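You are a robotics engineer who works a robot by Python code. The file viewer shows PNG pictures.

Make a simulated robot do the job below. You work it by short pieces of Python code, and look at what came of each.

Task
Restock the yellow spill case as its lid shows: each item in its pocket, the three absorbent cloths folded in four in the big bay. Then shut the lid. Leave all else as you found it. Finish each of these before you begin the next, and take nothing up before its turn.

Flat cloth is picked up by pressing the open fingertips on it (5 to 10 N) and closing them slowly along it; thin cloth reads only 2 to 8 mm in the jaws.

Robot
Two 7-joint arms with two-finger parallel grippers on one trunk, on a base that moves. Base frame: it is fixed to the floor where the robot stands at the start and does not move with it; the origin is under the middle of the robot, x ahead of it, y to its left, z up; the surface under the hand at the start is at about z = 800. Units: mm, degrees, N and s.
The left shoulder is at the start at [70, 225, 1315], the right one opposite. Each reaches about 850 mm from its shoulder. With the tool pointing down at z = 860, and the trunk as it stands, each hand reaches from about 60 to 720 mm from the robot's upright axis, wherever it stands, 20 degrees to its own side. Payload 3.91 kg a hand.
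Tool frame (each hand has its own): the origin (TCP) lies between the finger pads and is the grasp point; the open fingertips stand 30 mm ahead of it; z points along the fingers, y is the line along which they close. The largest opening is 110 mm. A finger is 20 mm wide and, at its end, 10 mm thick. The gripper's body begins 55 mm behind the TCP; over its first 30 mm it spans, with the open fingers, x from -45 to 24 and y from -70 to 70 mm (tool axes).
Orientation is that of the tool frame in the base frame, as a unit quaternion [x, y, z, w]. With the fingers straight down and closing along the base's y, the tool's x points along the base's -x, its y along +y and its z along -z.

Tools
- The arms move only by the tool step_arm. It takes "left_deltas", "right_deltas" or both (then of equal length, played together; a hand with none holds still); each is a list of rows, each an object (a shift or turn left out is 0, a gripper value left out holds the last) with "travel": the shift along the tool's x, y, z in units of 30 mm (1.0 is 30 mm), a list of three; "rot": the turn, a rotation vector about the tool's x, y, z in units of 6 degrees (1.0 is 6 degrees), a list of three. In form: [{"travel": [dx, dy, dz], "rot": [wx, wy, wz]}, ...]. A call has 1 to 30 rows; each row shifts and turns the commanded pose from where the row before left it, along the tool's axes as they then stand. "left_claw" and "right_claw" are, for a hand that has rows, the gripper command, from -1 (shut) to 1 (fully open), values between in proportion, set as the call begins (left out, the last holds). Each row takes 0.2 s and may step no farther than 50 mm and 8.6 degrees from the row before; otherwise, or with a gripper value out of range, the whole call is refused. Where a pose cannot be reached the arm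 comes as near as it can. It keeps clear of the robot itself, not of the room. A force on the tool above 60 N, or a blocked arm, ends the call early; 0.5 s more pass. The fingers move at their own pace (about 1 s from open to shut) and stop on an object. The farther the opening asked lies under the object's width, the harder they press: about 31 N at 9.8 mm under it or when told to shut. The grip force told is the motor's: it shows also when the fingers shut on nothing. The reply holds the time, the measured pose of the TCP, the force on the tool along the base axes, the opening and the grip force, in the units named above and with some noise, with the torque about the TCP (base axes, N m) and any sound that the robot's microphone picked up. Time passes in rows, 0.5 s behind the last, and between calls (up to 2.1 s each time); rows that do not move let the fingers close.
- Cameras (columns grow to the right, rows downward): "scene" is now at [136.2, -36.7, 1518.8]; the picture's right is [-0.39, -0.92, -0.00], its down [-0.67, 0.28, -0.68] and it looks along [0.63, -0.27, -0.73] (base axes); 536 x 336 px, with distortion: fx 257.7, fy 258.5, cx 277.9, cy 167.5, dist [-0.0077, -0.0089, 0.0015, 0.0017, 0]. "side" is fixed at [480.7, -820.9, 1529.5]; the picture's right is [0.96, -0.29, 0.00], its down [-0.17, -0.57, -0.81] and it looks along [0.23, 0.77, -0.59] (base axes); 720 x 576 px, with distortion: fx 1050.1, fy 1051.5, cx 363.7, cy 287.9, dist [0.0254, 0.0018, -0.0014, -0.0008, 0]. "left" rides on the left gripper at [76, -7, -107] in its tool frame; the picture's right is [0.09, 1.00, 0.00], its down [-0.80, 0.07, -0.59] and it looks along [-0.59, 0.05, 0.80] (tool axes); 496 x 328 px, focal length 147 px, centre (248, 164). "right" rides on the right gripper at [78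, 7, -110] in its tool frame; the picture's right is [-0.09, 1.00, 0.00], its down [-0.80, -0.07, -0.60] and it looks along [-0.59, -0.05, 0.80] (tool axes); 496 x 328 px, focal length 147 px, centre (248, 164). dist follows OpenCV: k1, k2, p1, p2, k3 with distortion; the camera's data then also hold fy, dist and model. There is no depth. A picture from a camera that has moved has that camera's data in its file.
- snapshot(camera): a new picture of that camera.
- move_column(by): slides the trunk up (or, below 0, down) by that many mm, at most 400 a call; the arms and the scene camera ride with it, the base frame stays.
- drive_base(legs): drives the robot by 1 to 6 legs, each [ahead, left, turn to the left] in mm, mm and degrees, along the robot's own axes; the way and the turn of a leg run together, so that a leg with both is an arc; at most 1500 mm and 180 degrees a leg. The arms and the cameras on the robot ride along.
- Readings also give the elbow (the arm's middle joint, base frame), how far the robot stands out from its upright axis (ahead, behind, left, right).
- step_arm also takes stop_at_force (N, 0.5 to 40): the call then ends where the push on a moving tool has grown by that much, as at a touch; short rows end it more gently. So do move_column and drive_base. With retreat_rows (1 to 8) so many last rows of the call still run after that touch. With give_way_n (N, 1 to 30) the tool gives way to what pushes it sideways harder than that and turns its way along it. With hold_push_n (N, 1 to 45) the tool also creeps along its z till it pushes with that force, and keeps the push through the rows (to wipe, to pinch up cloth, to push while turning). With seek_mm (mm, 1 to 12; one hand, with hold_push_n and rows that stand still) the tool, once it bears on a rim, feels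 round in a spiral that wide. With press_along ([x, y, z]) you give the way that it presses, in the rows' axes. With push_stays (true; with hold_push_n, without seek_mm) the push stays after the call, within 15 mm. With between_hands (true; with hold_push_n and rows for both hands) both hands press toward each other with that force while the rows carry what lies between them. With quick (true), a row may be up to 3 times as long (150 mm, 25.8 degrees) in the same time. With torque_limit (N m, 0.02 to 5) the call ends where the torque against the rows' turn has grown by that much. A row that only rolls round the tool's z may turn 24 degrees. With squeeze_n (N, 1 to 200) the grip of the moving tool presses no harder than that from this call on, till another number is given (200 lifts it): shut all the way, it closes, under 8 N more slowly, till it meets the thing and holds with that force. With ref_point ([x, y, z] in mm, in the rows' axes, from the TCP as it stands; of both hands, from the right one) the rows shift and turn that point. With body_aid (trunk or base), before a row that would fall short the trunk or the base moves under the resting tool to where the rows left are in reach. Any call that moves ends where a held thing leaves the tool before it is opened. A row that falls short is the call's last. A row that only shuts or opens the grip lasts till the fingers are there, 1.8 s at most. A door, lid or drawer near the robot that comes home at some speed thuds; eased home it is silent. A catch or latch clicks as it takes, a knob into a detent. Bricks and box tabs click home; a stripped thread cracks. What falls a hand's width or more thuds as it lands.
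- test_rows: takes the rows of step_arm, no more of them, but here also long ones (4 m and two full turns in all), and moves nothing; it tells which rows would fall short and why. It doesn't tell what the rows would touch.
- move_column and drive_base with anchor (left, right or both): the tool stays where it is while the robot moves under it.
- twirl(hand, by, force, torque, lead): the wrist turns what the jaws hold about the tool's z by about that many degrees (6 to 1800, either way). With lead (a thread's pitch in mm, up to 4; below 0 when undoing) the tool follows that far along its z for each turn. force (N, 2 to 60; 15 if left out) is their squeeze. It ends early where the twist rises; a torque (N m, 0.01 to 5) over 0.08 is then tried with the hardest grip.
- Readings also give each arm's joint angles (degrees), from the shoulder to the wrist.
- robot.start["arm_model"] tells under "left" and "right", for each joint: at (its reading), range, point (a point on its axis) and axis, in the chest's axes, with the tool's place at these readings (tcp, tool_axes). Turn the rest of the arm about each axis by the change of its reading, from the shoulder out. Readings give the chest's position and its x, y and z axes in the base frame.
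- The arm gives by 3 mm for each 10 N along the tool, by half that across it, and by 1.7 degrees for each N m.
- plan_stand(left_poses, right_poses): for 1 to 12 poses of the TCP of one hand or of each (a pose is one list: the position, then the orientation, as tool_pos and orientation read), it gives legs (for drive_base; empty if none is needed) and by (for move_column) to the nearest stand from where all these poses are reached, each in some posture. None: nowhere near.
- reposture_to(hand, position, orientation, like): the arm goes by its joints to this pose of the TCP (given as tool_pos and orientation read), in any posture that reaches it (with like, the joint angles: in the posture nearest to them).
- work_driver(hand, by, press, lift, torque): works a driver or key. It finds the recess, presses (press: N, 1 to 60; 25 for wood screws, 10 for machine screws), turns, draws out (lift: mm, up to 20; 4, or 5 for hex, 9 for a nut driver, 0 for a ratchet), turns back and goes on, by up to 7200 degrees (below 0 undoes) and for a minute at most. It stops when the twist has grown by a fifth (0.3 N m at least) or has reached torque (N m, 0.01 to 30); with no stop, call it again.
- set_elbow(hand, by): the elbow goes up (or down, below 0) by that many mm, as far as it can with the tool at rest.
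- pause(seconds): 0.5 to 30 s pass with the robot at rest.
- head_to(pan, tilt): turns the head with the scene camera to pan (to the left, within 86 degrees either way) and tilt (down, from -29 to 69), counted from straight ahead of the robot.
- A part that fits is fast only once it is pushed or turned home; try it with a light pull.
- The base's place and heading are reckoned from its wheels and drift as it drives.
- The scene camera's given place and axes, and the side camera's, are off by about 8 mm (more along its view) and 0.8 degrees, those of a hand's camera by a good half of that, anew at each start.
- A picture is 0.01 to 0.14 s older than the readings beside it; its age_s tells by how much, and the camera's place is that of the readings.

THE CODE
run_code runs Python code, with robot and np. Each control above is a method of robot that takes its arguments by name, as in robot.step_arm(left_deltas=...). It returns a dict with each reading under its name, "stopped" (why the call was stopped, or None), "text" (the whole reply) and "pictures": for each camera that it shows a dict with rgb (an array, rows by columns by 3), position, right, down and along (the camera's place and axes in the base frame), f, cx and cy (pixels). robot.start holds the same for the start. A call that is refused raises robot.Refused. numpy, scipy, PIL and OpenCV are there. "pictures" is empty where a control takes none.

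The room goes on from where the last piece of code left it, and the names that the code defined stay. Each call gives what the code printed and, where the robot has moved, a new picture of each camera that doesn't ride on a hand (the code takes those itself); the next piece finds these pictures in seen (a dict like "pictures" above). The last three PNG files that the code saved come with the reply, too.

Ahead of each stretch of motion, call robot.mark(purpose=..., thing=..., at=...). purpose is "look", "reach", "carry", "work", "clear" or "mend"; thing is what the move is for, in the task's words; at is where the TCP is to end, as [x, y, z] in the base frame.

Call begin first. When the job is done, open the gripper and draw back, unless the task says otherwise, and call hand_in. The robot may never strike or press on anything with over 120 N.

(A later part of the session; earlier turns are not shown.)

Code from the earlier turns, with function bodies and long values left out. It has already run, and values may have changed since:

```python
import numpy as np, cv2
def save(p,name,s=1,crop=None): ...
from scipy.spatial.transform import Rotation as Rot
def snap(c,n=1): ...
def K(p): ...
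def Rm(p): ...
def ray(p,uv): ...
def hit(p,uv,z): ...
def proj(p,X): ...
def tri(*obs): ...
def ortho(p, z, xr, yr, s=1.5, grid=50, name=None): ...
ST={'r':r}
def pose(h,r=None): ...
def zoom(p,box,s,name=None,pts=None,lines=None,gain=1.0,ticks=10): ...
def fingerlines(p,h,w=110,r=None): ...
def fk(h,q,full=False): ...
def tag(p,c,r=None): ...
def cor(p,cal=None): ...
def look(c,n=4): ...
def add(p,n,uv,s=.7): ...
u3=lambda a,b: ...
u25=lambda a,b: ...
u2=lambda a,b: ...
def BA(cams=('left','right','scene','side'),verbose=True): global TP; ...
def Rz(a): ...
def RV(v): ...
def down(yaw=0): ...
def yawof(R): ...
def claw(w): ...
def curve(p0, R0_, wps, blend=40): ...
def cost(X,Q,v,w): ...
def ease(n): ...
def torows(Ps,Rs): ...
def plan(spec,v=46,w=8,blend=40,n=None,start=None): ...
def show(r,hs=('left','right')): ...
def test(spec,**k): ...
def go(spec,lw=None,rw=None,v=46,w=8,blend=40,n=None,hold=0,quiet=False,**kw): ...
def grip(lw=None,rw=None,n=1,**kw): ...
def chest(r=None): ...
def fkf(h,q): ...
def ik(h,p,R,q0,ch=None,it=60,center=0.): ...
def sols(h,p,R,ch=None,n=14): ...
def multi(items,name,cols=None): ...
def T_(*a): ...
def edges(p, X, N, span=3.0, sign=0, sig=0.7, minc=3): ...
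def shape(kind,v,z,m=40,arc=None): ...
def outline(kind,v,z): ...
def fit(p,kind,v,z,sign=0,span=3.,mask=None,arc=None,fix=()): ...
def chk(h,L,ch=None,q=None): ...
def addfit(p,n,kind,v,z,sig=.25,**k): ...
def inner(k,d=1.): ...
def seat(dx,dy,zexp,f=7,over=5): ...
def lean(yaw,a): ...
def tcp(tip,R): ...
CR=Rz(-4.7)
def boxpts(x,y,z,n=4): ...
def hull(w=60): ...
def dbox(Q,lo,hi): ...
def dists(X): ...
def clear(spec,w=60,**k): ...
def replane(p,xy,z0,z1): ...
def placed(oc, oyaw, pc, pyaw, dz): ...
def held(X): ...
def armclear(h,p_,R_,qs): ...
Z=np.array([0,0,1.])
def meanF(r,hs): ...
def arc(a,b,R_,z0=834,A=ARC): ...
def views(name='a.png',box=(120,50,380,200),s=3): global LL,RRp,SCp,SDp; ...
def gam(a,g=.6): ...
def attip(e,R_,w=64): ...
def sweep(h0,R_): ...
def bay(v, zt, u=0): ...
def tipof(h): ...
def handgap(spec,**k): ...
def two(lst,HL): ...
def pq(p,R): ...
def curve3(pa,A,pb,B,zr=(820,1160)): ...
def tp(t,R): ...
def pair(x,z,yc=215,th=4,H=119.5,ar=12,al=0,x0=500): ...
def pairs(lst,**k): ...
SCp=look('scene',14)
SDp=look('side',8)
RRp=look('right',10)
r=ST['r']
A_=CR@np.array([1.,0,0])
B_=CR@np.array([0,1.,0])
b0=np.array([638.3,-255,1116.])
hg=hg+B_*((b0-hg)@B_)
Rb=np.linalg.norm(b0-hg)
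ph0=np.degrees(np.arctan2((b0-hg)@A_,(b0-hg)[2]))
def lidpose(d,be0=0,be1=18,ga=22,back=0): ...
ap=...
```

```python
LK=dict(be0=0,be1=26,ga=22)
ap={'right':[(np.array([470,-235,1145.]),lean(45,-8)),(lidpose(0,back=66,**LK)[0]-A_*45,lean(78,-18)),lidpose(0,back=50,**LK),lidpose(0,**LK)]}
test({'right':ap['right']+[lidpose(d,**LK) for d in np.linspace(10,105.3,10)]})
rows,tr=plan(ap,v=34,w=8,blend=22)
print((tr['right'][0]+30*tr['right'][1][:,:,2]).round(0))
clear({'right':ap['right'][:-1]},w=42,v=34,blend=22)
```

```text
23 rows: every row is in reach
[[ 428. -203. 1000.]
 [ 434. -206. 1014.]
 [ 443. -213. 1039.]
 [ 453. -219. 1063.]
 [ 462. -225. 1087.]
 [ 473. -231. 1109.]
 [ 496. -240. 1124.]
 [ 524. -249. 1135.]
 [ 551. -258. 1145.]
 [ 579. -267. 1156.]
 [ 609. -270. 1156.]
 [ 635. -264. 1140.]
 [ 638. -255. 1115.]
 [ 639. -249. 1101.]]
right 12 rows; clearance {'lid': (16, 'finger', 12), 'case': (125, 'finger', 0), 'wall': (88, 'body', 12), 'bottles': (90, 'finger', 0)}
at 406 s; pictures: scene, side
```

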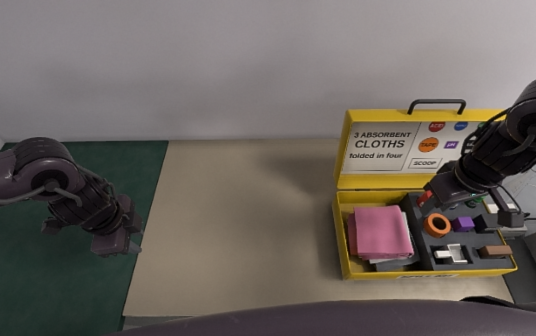

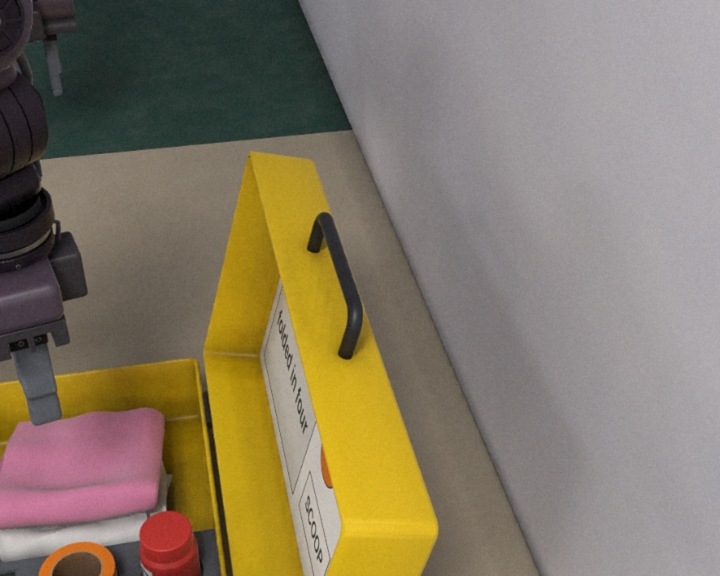

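```python
robot.mark(purpose='reach',thing='lid handle of the spill case',at=list(lidpose(0,**LK)[0]))
go(ap,rw=42,v=32,w=8,blend=20)
RRp=look('right',4);SDp=look('side',4)
zoom(RRp,(170,70,330,200),6,'r.png',gain=1.2)
zoom(SDp,(270,170,410,375),4.5,'s.png',gain=1.3)
print(proj(RRp,np.array([b0+B_*30,b0,b0-B_*30])).round(1))
```

```text
right [ 637.7 -260.5 1129.6] yaw 85.3 z [ 0.031  0.375 -0.926] F [2.1, 0.3, 1.3] w 41.5 0.1 q [-41.3, 132.9, 12.9, 76.1, -44.7, 58.0, 34.4]
 t 409.3 stopped None ["right joints allow a turn about the tool's z of: [160.0, -240.0]"] chest [107.6, 167.7, 1318.1]
[[253.6 169.2]
 [251.9 154. ]
 [249.5 132. ]]
at 409 s; pictures: scene, side, r.png, s.png
```

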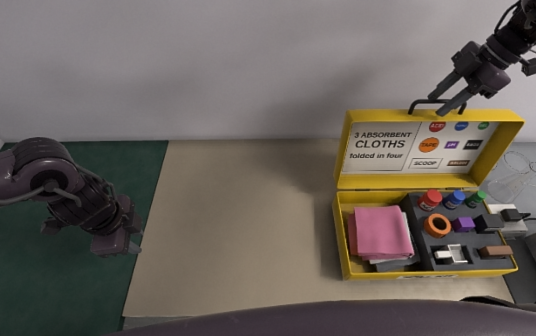

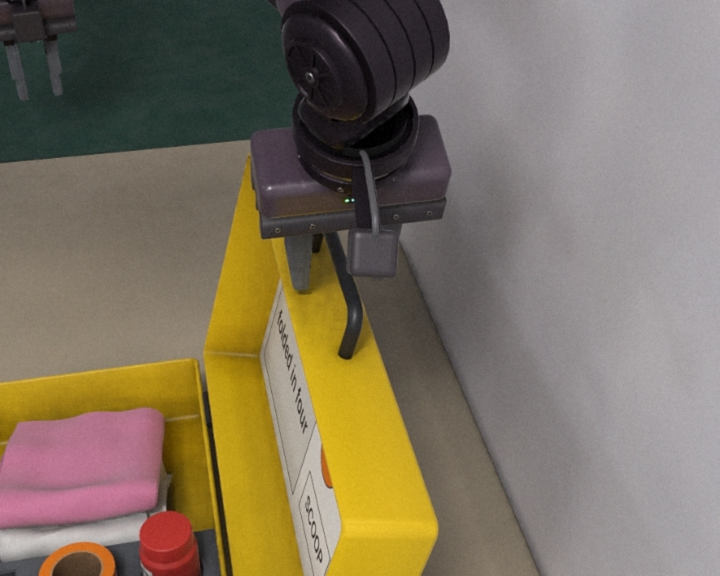

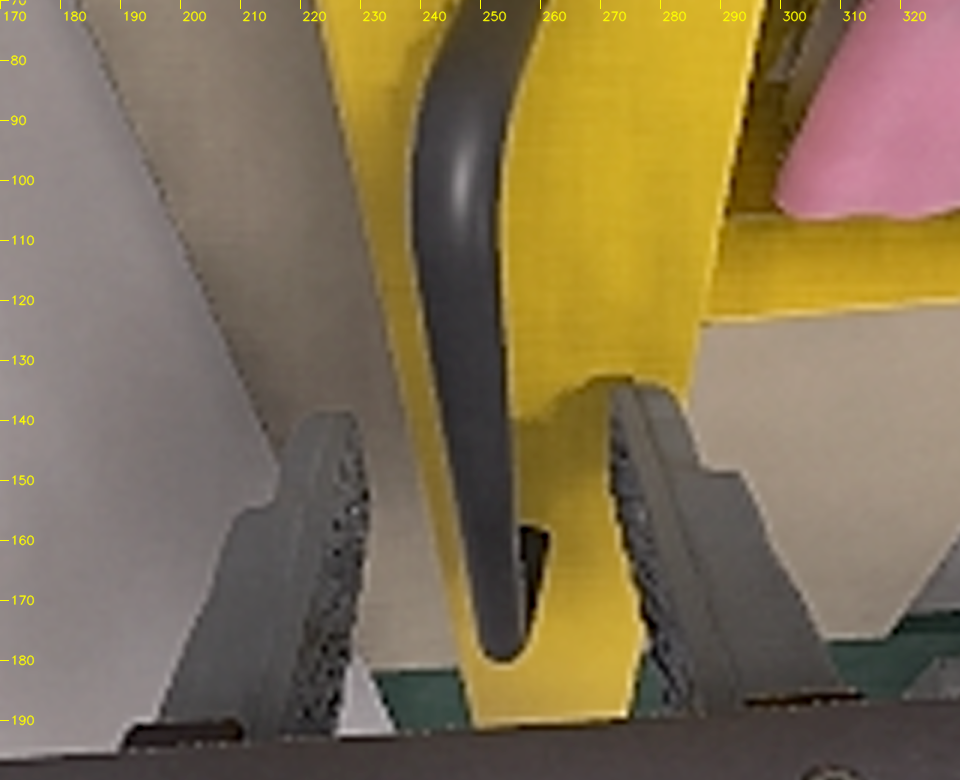

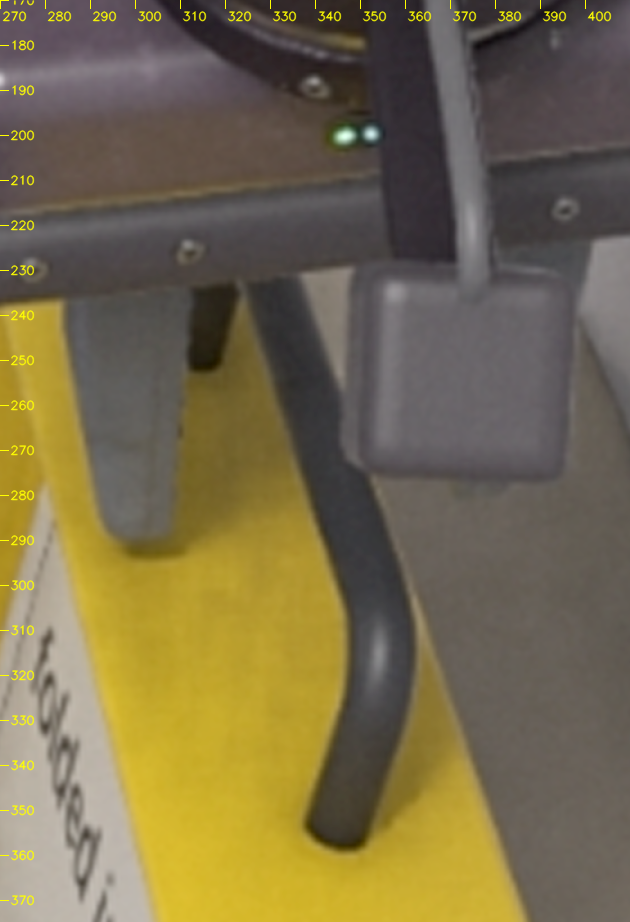

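```python
robot.mark(purpose='work',thing='lid of the spill case',at=list(lidpose(105.3,**LK)[0]))
grip(rw=0,n=2,squeeze_n=18)
sp={'right':[lidpose(d,**LK) for d in np.arange(4,61,4)]}
r=go(sp,v=20,w=8,blend=8)
RRp=look('right',3)
zoom(RRp,(170,70,330,200),5,'r.png',gain=1.2)
print(r['right_moment'], lidpose(60,**LK)[0])
```

```text
right [ 637.8 -260.7 1129.4] yaw 85.3 z [ 0.032  0.376 -0.926] F [3.8, 0.4, 1.8] w 9.9 18.3 q [-41.2, 132.7, 12.9, 76.2, -44.7, 57.8, 34.4]
 t 411.3 stopped None ["right joints allow a turn about the tool's z of: [160.0, -240.0]"] chest [107.8, 167.7, 1318.1]
right [ 379.6 -238.2 1089.1] yaw 85.5 z [ 0.268  0.353 -0.896] F [3.2, 2.0, 0.1] w 9.9 18.3 q [43.1, 134.2, -66.6, 133.6, -36.9, 29.7, 19.7]
 t 414.7 stopped None ["right joints allow a turn about the tool's z of: [160.0, -200.0]"] chest [105.6, 168.0, 1318.1]
[0.21, 0.53, 0.26] [ 379.56735806 -238.99049171 1089.70351635]
at 415 s; pictures: scene, side, r.png
```

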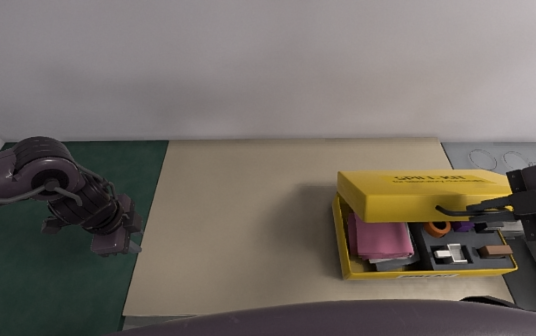

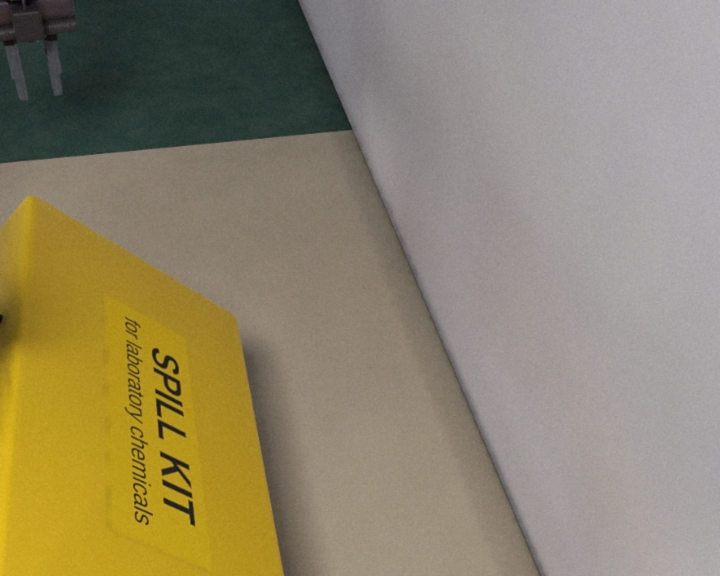

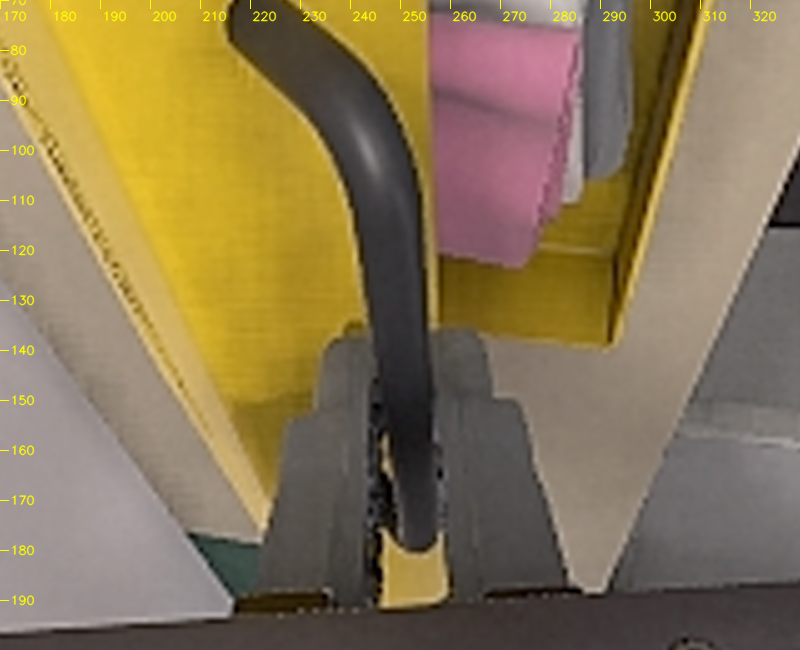

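```python
sp={'right':[lidpose(d,**LK) for d in np.arange(64,98.1,34/9)]}
r=go(sp,v=20,w=8,blend=8)
if not r['stopped']:
    sp={'right':[lidpose(d,**LK) for d in (101,104,107)]}
    r=go(sp,v=4,w=3,blend=4,stop_at_force=7)
    print(r['text'][-700:])
print(lidpose(105.3,**LK)[0])
RRp=look('right',4);SCp=look('scene',8);SDp=look('side',4)
zoom(RRp,(130,30,370,200),4,'r.png',gain=1.2)
zoom(SCp,(320,160,535,300),5,'c.png',gain=1.2)
```

```text
right [ 288.9 -230.6  947.6] yaw 85.6 z [ 0.412  0.341 -0.845] F [4.9, 3.7, -2.9] w 9.9 18.1 q [46.2, 128.0, -113.1, 130.1, -6.1, 14.5, -9.8]
 t 417.2 stopped None ["right joints allow a turn about the tool's z of: [190.0, -170.0]"] chest [106.1, 168.2, 1318.1]
right [ 284.  -230.3  921.7] yaw 85.6 z [ 0.43   0.34  -0.836] F [3.4, -0.1, 3.3] w 9.9 18.4 q [49.0, 123.1, -120.1, 126.3, -1.6, 13.3, -12.4]
 t 419.5 stopped stopped in row 9 (right hand): the force on the tool changed by as much as was asked; the commanded pose now lies on the row's line, as far along as the tool got ["right joints allow a turn about the tool's z of: [200.0, -170.0]", "stopped in row 9 (right hand): the force on the tool changed by as much as was asked; the commanded pose now lies on the row's line, as far along as the tool got"] chest [105.2, 167.5, 1319.5]
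-0.1, 3.3]
right_moment: [0.22, 0.18, 0.45]
right_grip_width: 9.9
right_grip_force: 18.4
right_joint angles: [49.0, 123.1, -120.1, 126.3, -1.6, 13.3, -12.4]
right_elbow: [54.0, -318.0, 1410.0]
right joints allow a turn about the tool's z of: [200.0, -170.0]
trunk travel left (down, up): [-815.0, 125.0]
robot x, y, heading: [104.7, 167.4, 0.2]
stands out: [420.0, 260.0, 580.0, 560.0]
chest position: [105.2, 167.5, 1319.5]
chest axes: [[1.0, 0.0032, -0.0021], [-0.0032, 1.0, 0.0003], [0.0021, -0.0003, 1.0]]
head pan, tilt: [-6.0, 57.0]
stopped in row 9 (right hand): the force on the tool changed by as much as was asked; the commanded pose now lies on the row's line, as far along as the tool got
[ 281.75704887 -230.94902049  914.018142  ]
at 420 s; pictures: scene, side, r.png, c.png
```

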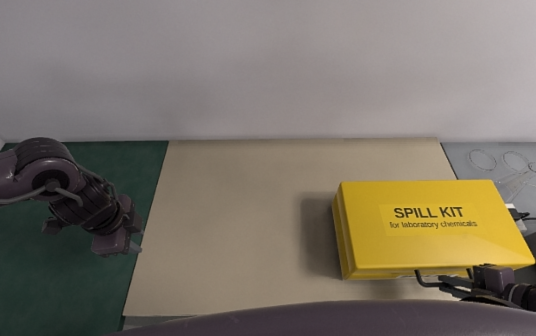

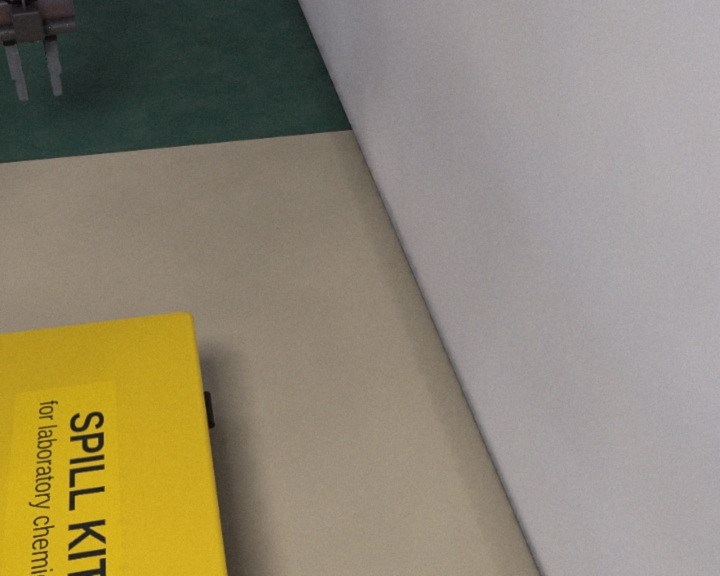

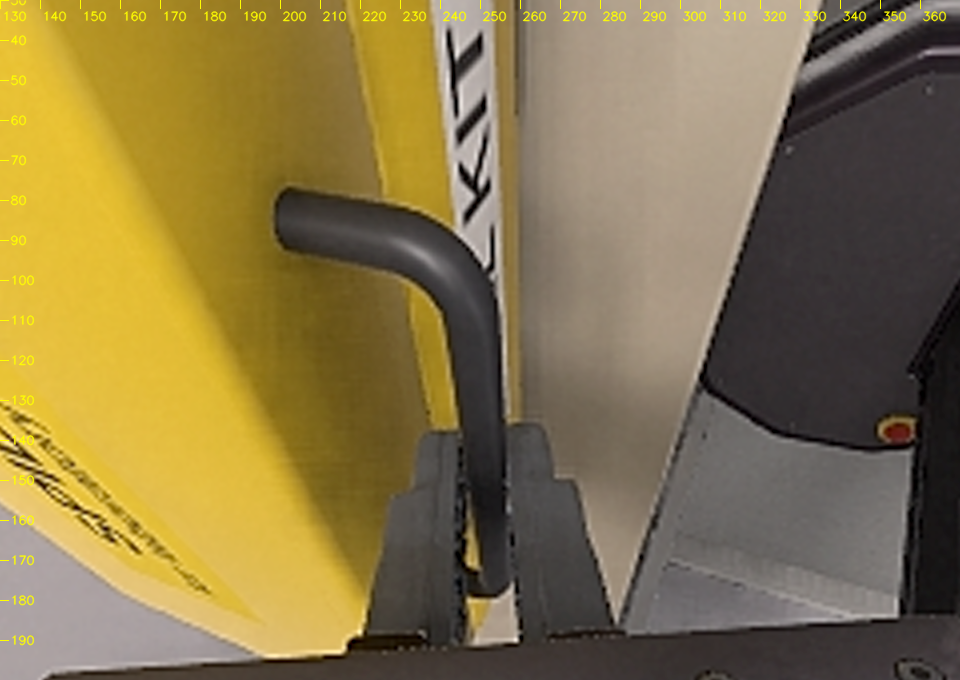

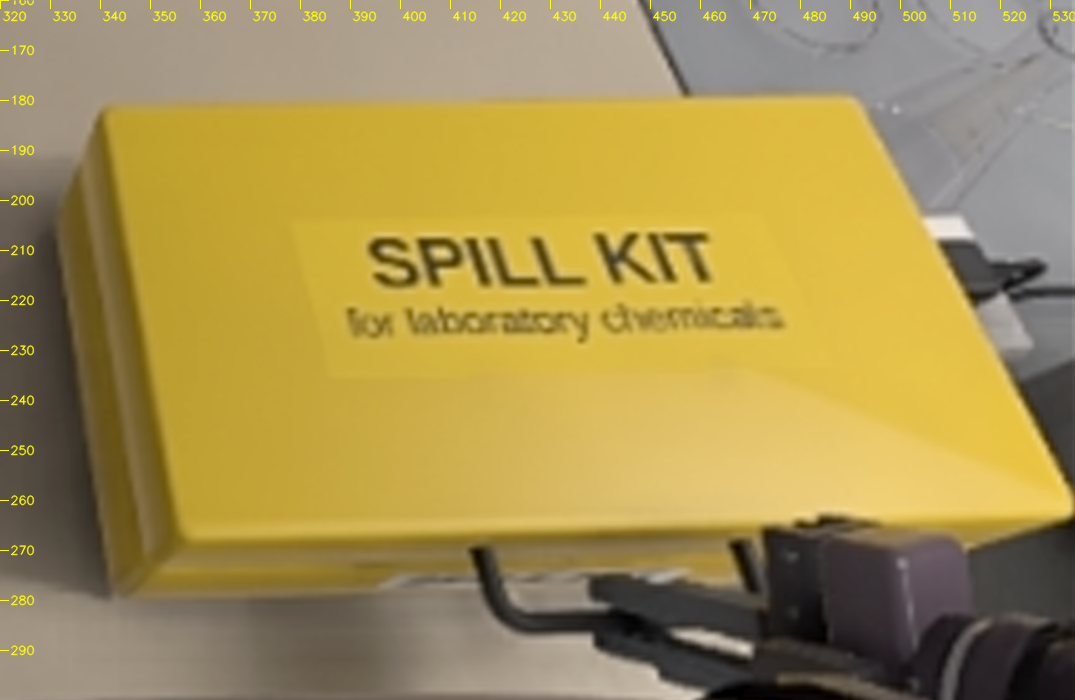

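```python
print(r['text'][:400])
SCp=look('scene',16);RRp=look('right',10);SDp=look('side',8);LL=look('left',6)
foot=T_((RRp,(201,84.5)),(SCp,(467.5,268.5)))
print('back-left top',T_((SCp,(340.3,181.2)),(SDp,(190.5,312.5))))
zoom(SCp,(325,170,385,290),9,'c.png',gain=1.2)
zoom(RRp,(190,0,280,140),7,'r.png',gain=1.0)
save(LL,'l.png',2)
```

```text
t: 419.5
left_tool_pos: [450.0, 458.4, 950.5]
left_orientation: [0.685, 0.729, 0.002, -0.003]
left_wrist_force: [-0.1, 0.8, 0.0]
left_moment: [-0.18, -0.03, 0.12]
left_grip_width: 29.9
left_grip_force: 0.0
left_joint angles: [98.6, 69.5, -122.9, 123.0, -67.5, -10.9, 53.9]
left_elbow: [292.0, 669.0, 1327.0]
right_tool_pos: [284.0, -230.3, 921.7]
right_orientation: [0.682, -0.674, 0.035, -0.284]
rig
[ 318.1 -288.3  906.5] 1.9
[556.5 -45.3 929.1] 1.3
back-left top [556.5 -45.3 929.1]
at 420 s; pictures: c.png, r.png, l.png
```

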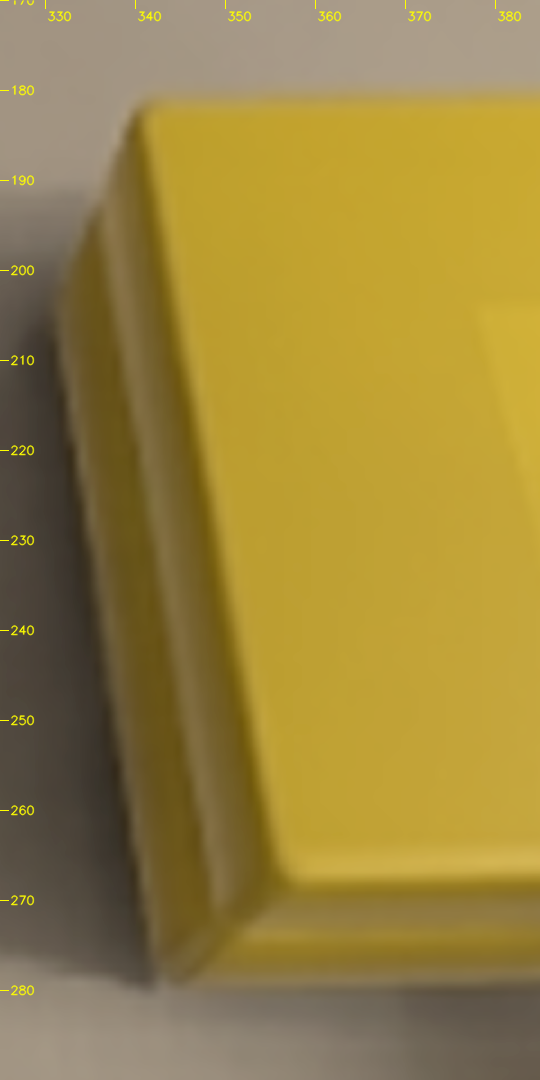

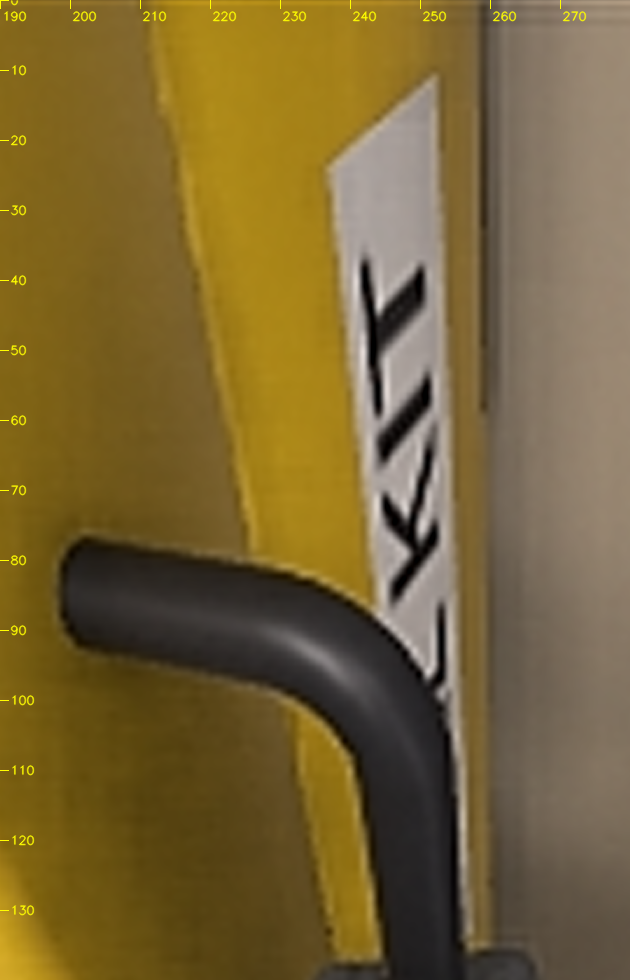

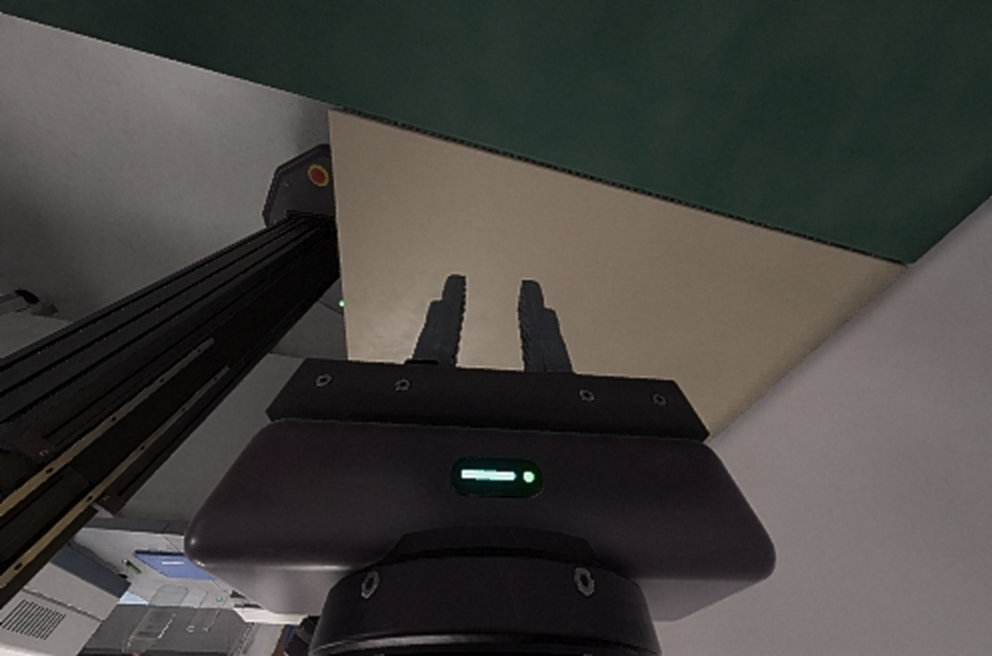

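```python
print([l for l in r['text'].split('\n') if 'sound' in l or 'hear' in l or 'click' in l], [k for k in r if k not in ('text','pictures')][-8:])
g=RRp['rgb'].astype(float)
for row in (30,50,70): print(row,[(x,int(g[row-1:row+2,x].mean())) for x in range(int(211+row*.2)-4,int(211+row*.2)+6)])
o=RRp['position']
def ray(uv): d=hit(RRp,uv,800)-o;return d/np.linalg.norm(d)
base=hit(RRp,(258.3,50),800);print('bottom edge',base, 'a rel hinge',(base-hg)@A_)
for nm,uv in (('seam',(221,50)),('seam',(216.5,30)),('label top',(239.7,50)),('label bottom',(253.2,50)),('foot',(201,84.5)),('top edge',(158,90)),('top edge',(188,140))):
    d=ray(uv);t=((base-o)@A_)/(d@A_);print(nm,(o+t*d).round(1))
zoom(RRp,(110,0,280,200),5,'r.png',gain=1.0)
```

```text
[] ["right joints allow a turn about the tool's z of", 'trunk travel left (down, up)', 'robot x, y, heading', 'stands out', 'chest position', 'chest axes', 'head pan, tilt', 'stopped in row 9 (right hand)']
30 [(213, 89), (214, 90), (215, 89), (216, 88), (217, 122), (218, 111), (219, 105), (220, 107), (221, 108), (222, 110)]
50 [(217, 86), (218, 86), (219, 85), (220, 90), (221, 113), (222, 101), (223, 99), (224, 101), (225, 106), (226, 109)]
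70 [(221, 85), (222, 87), (223, 83), (224, 85), (225, 124), (226, 106), (227, 102), (228, 103), (229, 105), (230, 108)]
Traceback (most recent call last):
  File "code144", line 6, in <module>
    base=hit(RRp,(258.3,50),800);print('bottom edge',base, 'a rel hinge',(base-hg)@A_)
  File "code2", line 14, in hit
    d=ray(p,uv); o=np.array(p['position'],float)
TypeError: ray() takes 1 positional argument but 2 were given
at 420 s; pictures: none, as the robot has not moved
```

```python
def ray(p,uv):
    K=np.array([[p['f'],0,p['cx']],[0,p.get('fy',p['f']),p['cy']],[0,0,1.]])
    x=cv2.undistortPoints(np.array([[uv]],float),K,np.array(p.get('dist',np.zeros(5)),float))[0,0]
    d=np.array([x[0],x[1],1.])@Rm(p);return d/np.linalg.norm(d)
o=np.array(RRp['position'])
base=hit(RRp,(258.3,50),800);print('bottom edge',base, 'a rel hinge',(base-hg)@A_, proj(RRp,base))
for nm,uv in (('seam',(221,50)),('seam',(217,30)),('seam',(225,70)),('label top',(239.7,50)),('label bottom',(253.2,50)),('foot',(201,84.5)),('top edge',(158,90)),('top edge',(188,140))):
    d=ray(RRp,uv);t=((base-o)@A_)/(d@A_);print(nm,(o+t*d).round(1))
zoom(RRp,(110,0,280,200),5,'r.png',gain=1.0)
```

```text
Traceback (most recent call last):
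  File "code145", line 6, in <module>
    base=hit(RRp,(258.3,50),800);print('bottom edge',base, 'a rel hinge',(base-hg)@A_, proj(RRp,base))
  File "code2", line 15, in hit
    r=o+d*((z-o[2])/d[:,2])[:,None]
                    ~^^^^^
IndexError: too many indices for array: array is 1-dimensional, but 2 were indexed
at 420 s; pictures: none, as the robot has not moved
```

```python
def ray(p,uv):
    K=np.array([[p['f'],0,p['cx']],[0,p.get('fy',p['f']),p['cy']],[0,0,1.]])
    x=cv2.undistortPoints(np.array(uv,float).reshape(-1,1,2),K,np.array(p.get('dist',np.zeros(5)),float))[:,0]
    d=np.c_[x,np.ones(len(x))]@Rm(p);return d/np.linalg.norm(d,axis=1)[:,None]
o=np.array(RRp['position'])
base=hit(RRp,(258.3,50),800);print('bottom edge',base, 'a rel hinge',(base-hg)@A_, proj(RRp,base))
for nm,uv in (('seam',(221,50)),('seam',(217,30)),('seam',(225,70)),('label top',(239.7,50)),('label bottom',(253.2,50)),('foot',(201,84.5)),('top edge',(158,90)),('top edge',(188,140))):
    d=ray(RRp,uv)[0];t=((base-o)@A_)/(d@A_);print(nm,(o+t*d).round(1))
zoom(RRp,(110,0,280,200),5,'r.png',gain=1.0)
```

```text
bottom edge [ 322.52299508 -266.89968439  800.        ] a rel hinge -219.45368734939186 [258.28660372  50.00650746]
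seam [ 320.2 -295.2  873. ]
seam [ 319.3 -306.5  873. ]
seam [ 321.3 -281.4  873.1]
label top [ 321.1 -283.9  844. ]
label bottom [ 322.1 -272.4  814.2]
foot [ 320.8 -287.7  905.2]
top edge [ 319.6 -302.3  935.7]
top edge [ 322.7 -265.3  937.1]
at 420 s; pictures: r.png
```

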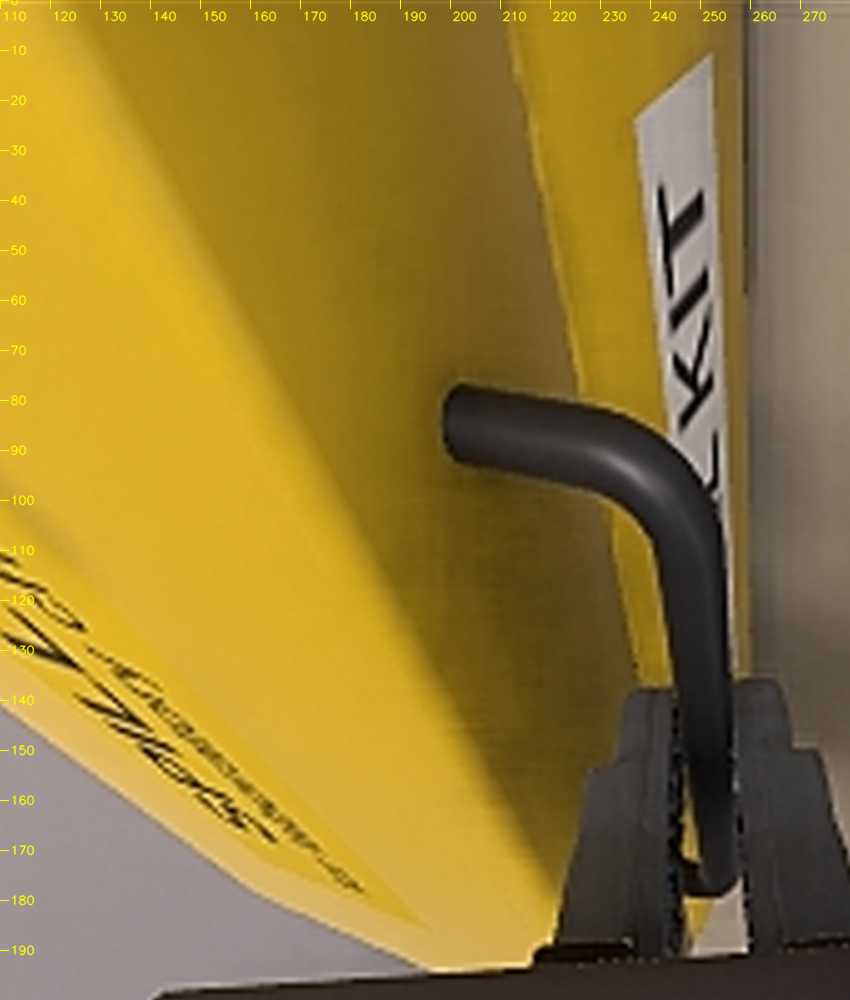

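```python
p0,R0=pose('right')
s1={'right':[(p0-R0[:,2]*32,R0)]}
Re=Rot.from_rotvec(-np.radians(12)*B_).as_matrix()@lean(85.3,-22)
s2={'right':[(p0-R0[:,2]*55+Z*8,R0),(np.array([275,-300,1030.]),Re)]}
test({'right':s1['right']+s2['right']})
robot.mark(purpose='clear',thing='lid of the spill case',at=[275,-300,1030])
grip(rw=25,n=1)
go(s1,v=16,quiet=True)
go(s2,rw=70,v=30,blend=20)
RRp=look('right',6);SCp=look('scene',8)
save(RRp,'r.png',2)
zoom(SCp,(320,160,535,300),5,'c.png',gain=1.2)
print(ST['r']['text'][-300:])
```

```text
4 rows: every row is in reach
right [ 284.4 -230.1  920.9] yaw 85.7 z [ 0.428  0.34  -0.838] F [0.1, -0.8, 1.5] w 24.9 0.1 q [49.0, 122.9, -120.0, 126.2, -1.6, 13.2, -12.2]
 t 421.1 stopped None ["right joints allow a turn about the tool's z of: [200.0, -170.0]"] chest [104.7, 167.5, 1319.6]
right [ 274.6 -300.6 1030. ] yaw 85.1 z [ 0.226  0.362 -0.904] F [-0.7, 1.5, -0.9] w 69.9 0.0 q [36.1, 138.8, -88.7, 125.8, -25.2, 33.4, 0.4]
 t 423.7 stopped None ["right joints allow a turn about the tool's z of: [180.0, -190.0]"] chest [104.8, 167.5, 1319.3]
of: [180.0, -190.0]
trunk travel left (down, up): [-815.0, 125.0]
robot x, y, heading: [104.7, 167.4, 0.2]
stands out: [420.0, 260.0, 580.0, 610.0]
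chest position: [104.8, 167.5, 1319.3]
chest axes: [[1.0, 0.0036, -0.0018], [-0.0036, 1.0, 0.0004], [0.0018, -0.0004, 1.0]]
head pan, tilt: [-6.0, 57.0]
at 424 s; pictures: scene, side, r.png, c.png
```

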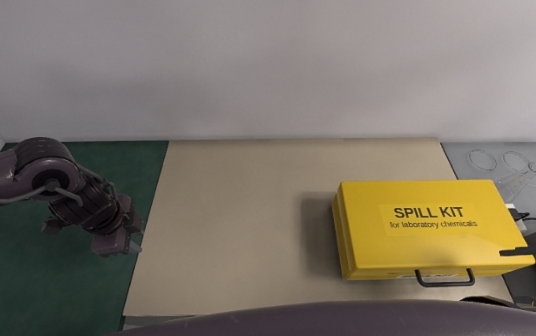

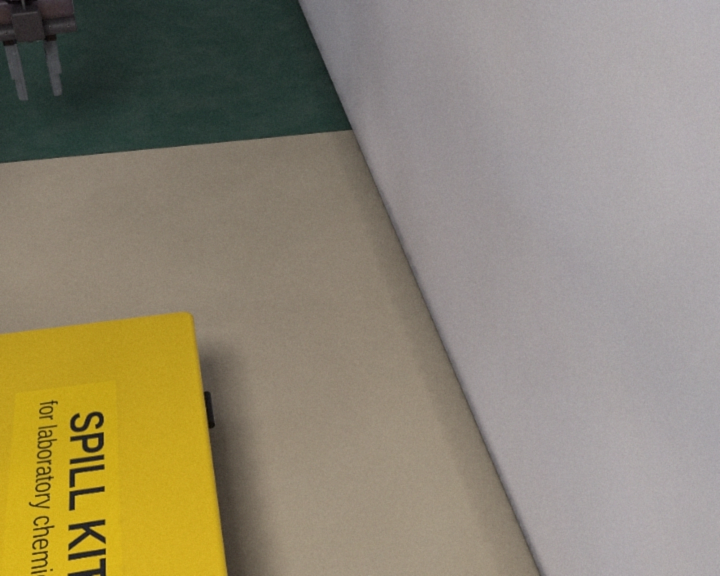

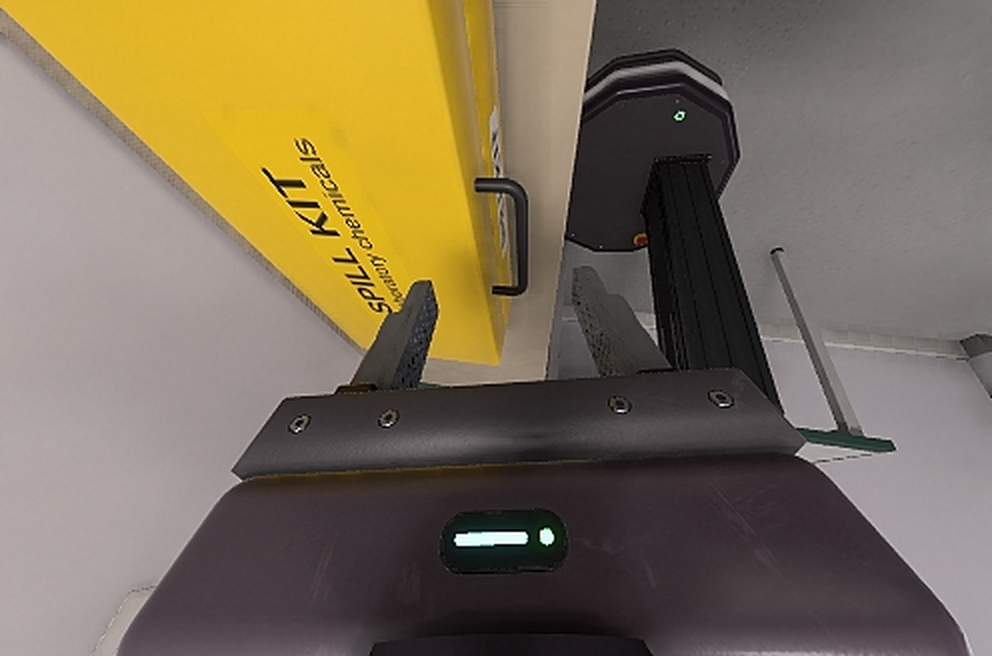

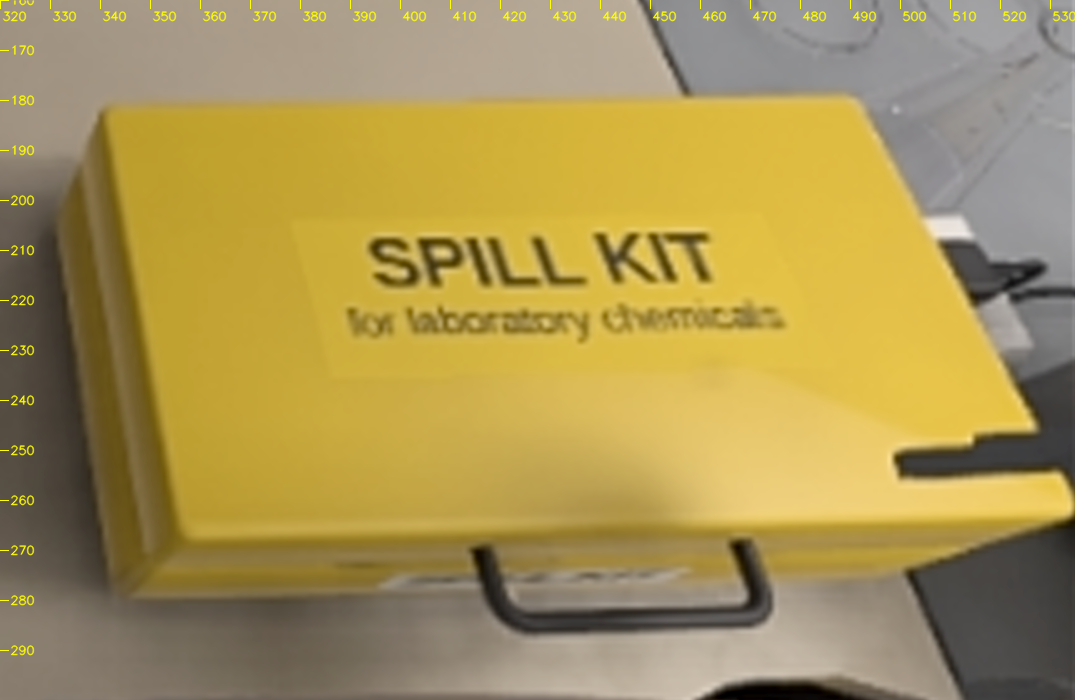

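Request:
hand_in()

```text
Handed in.
```

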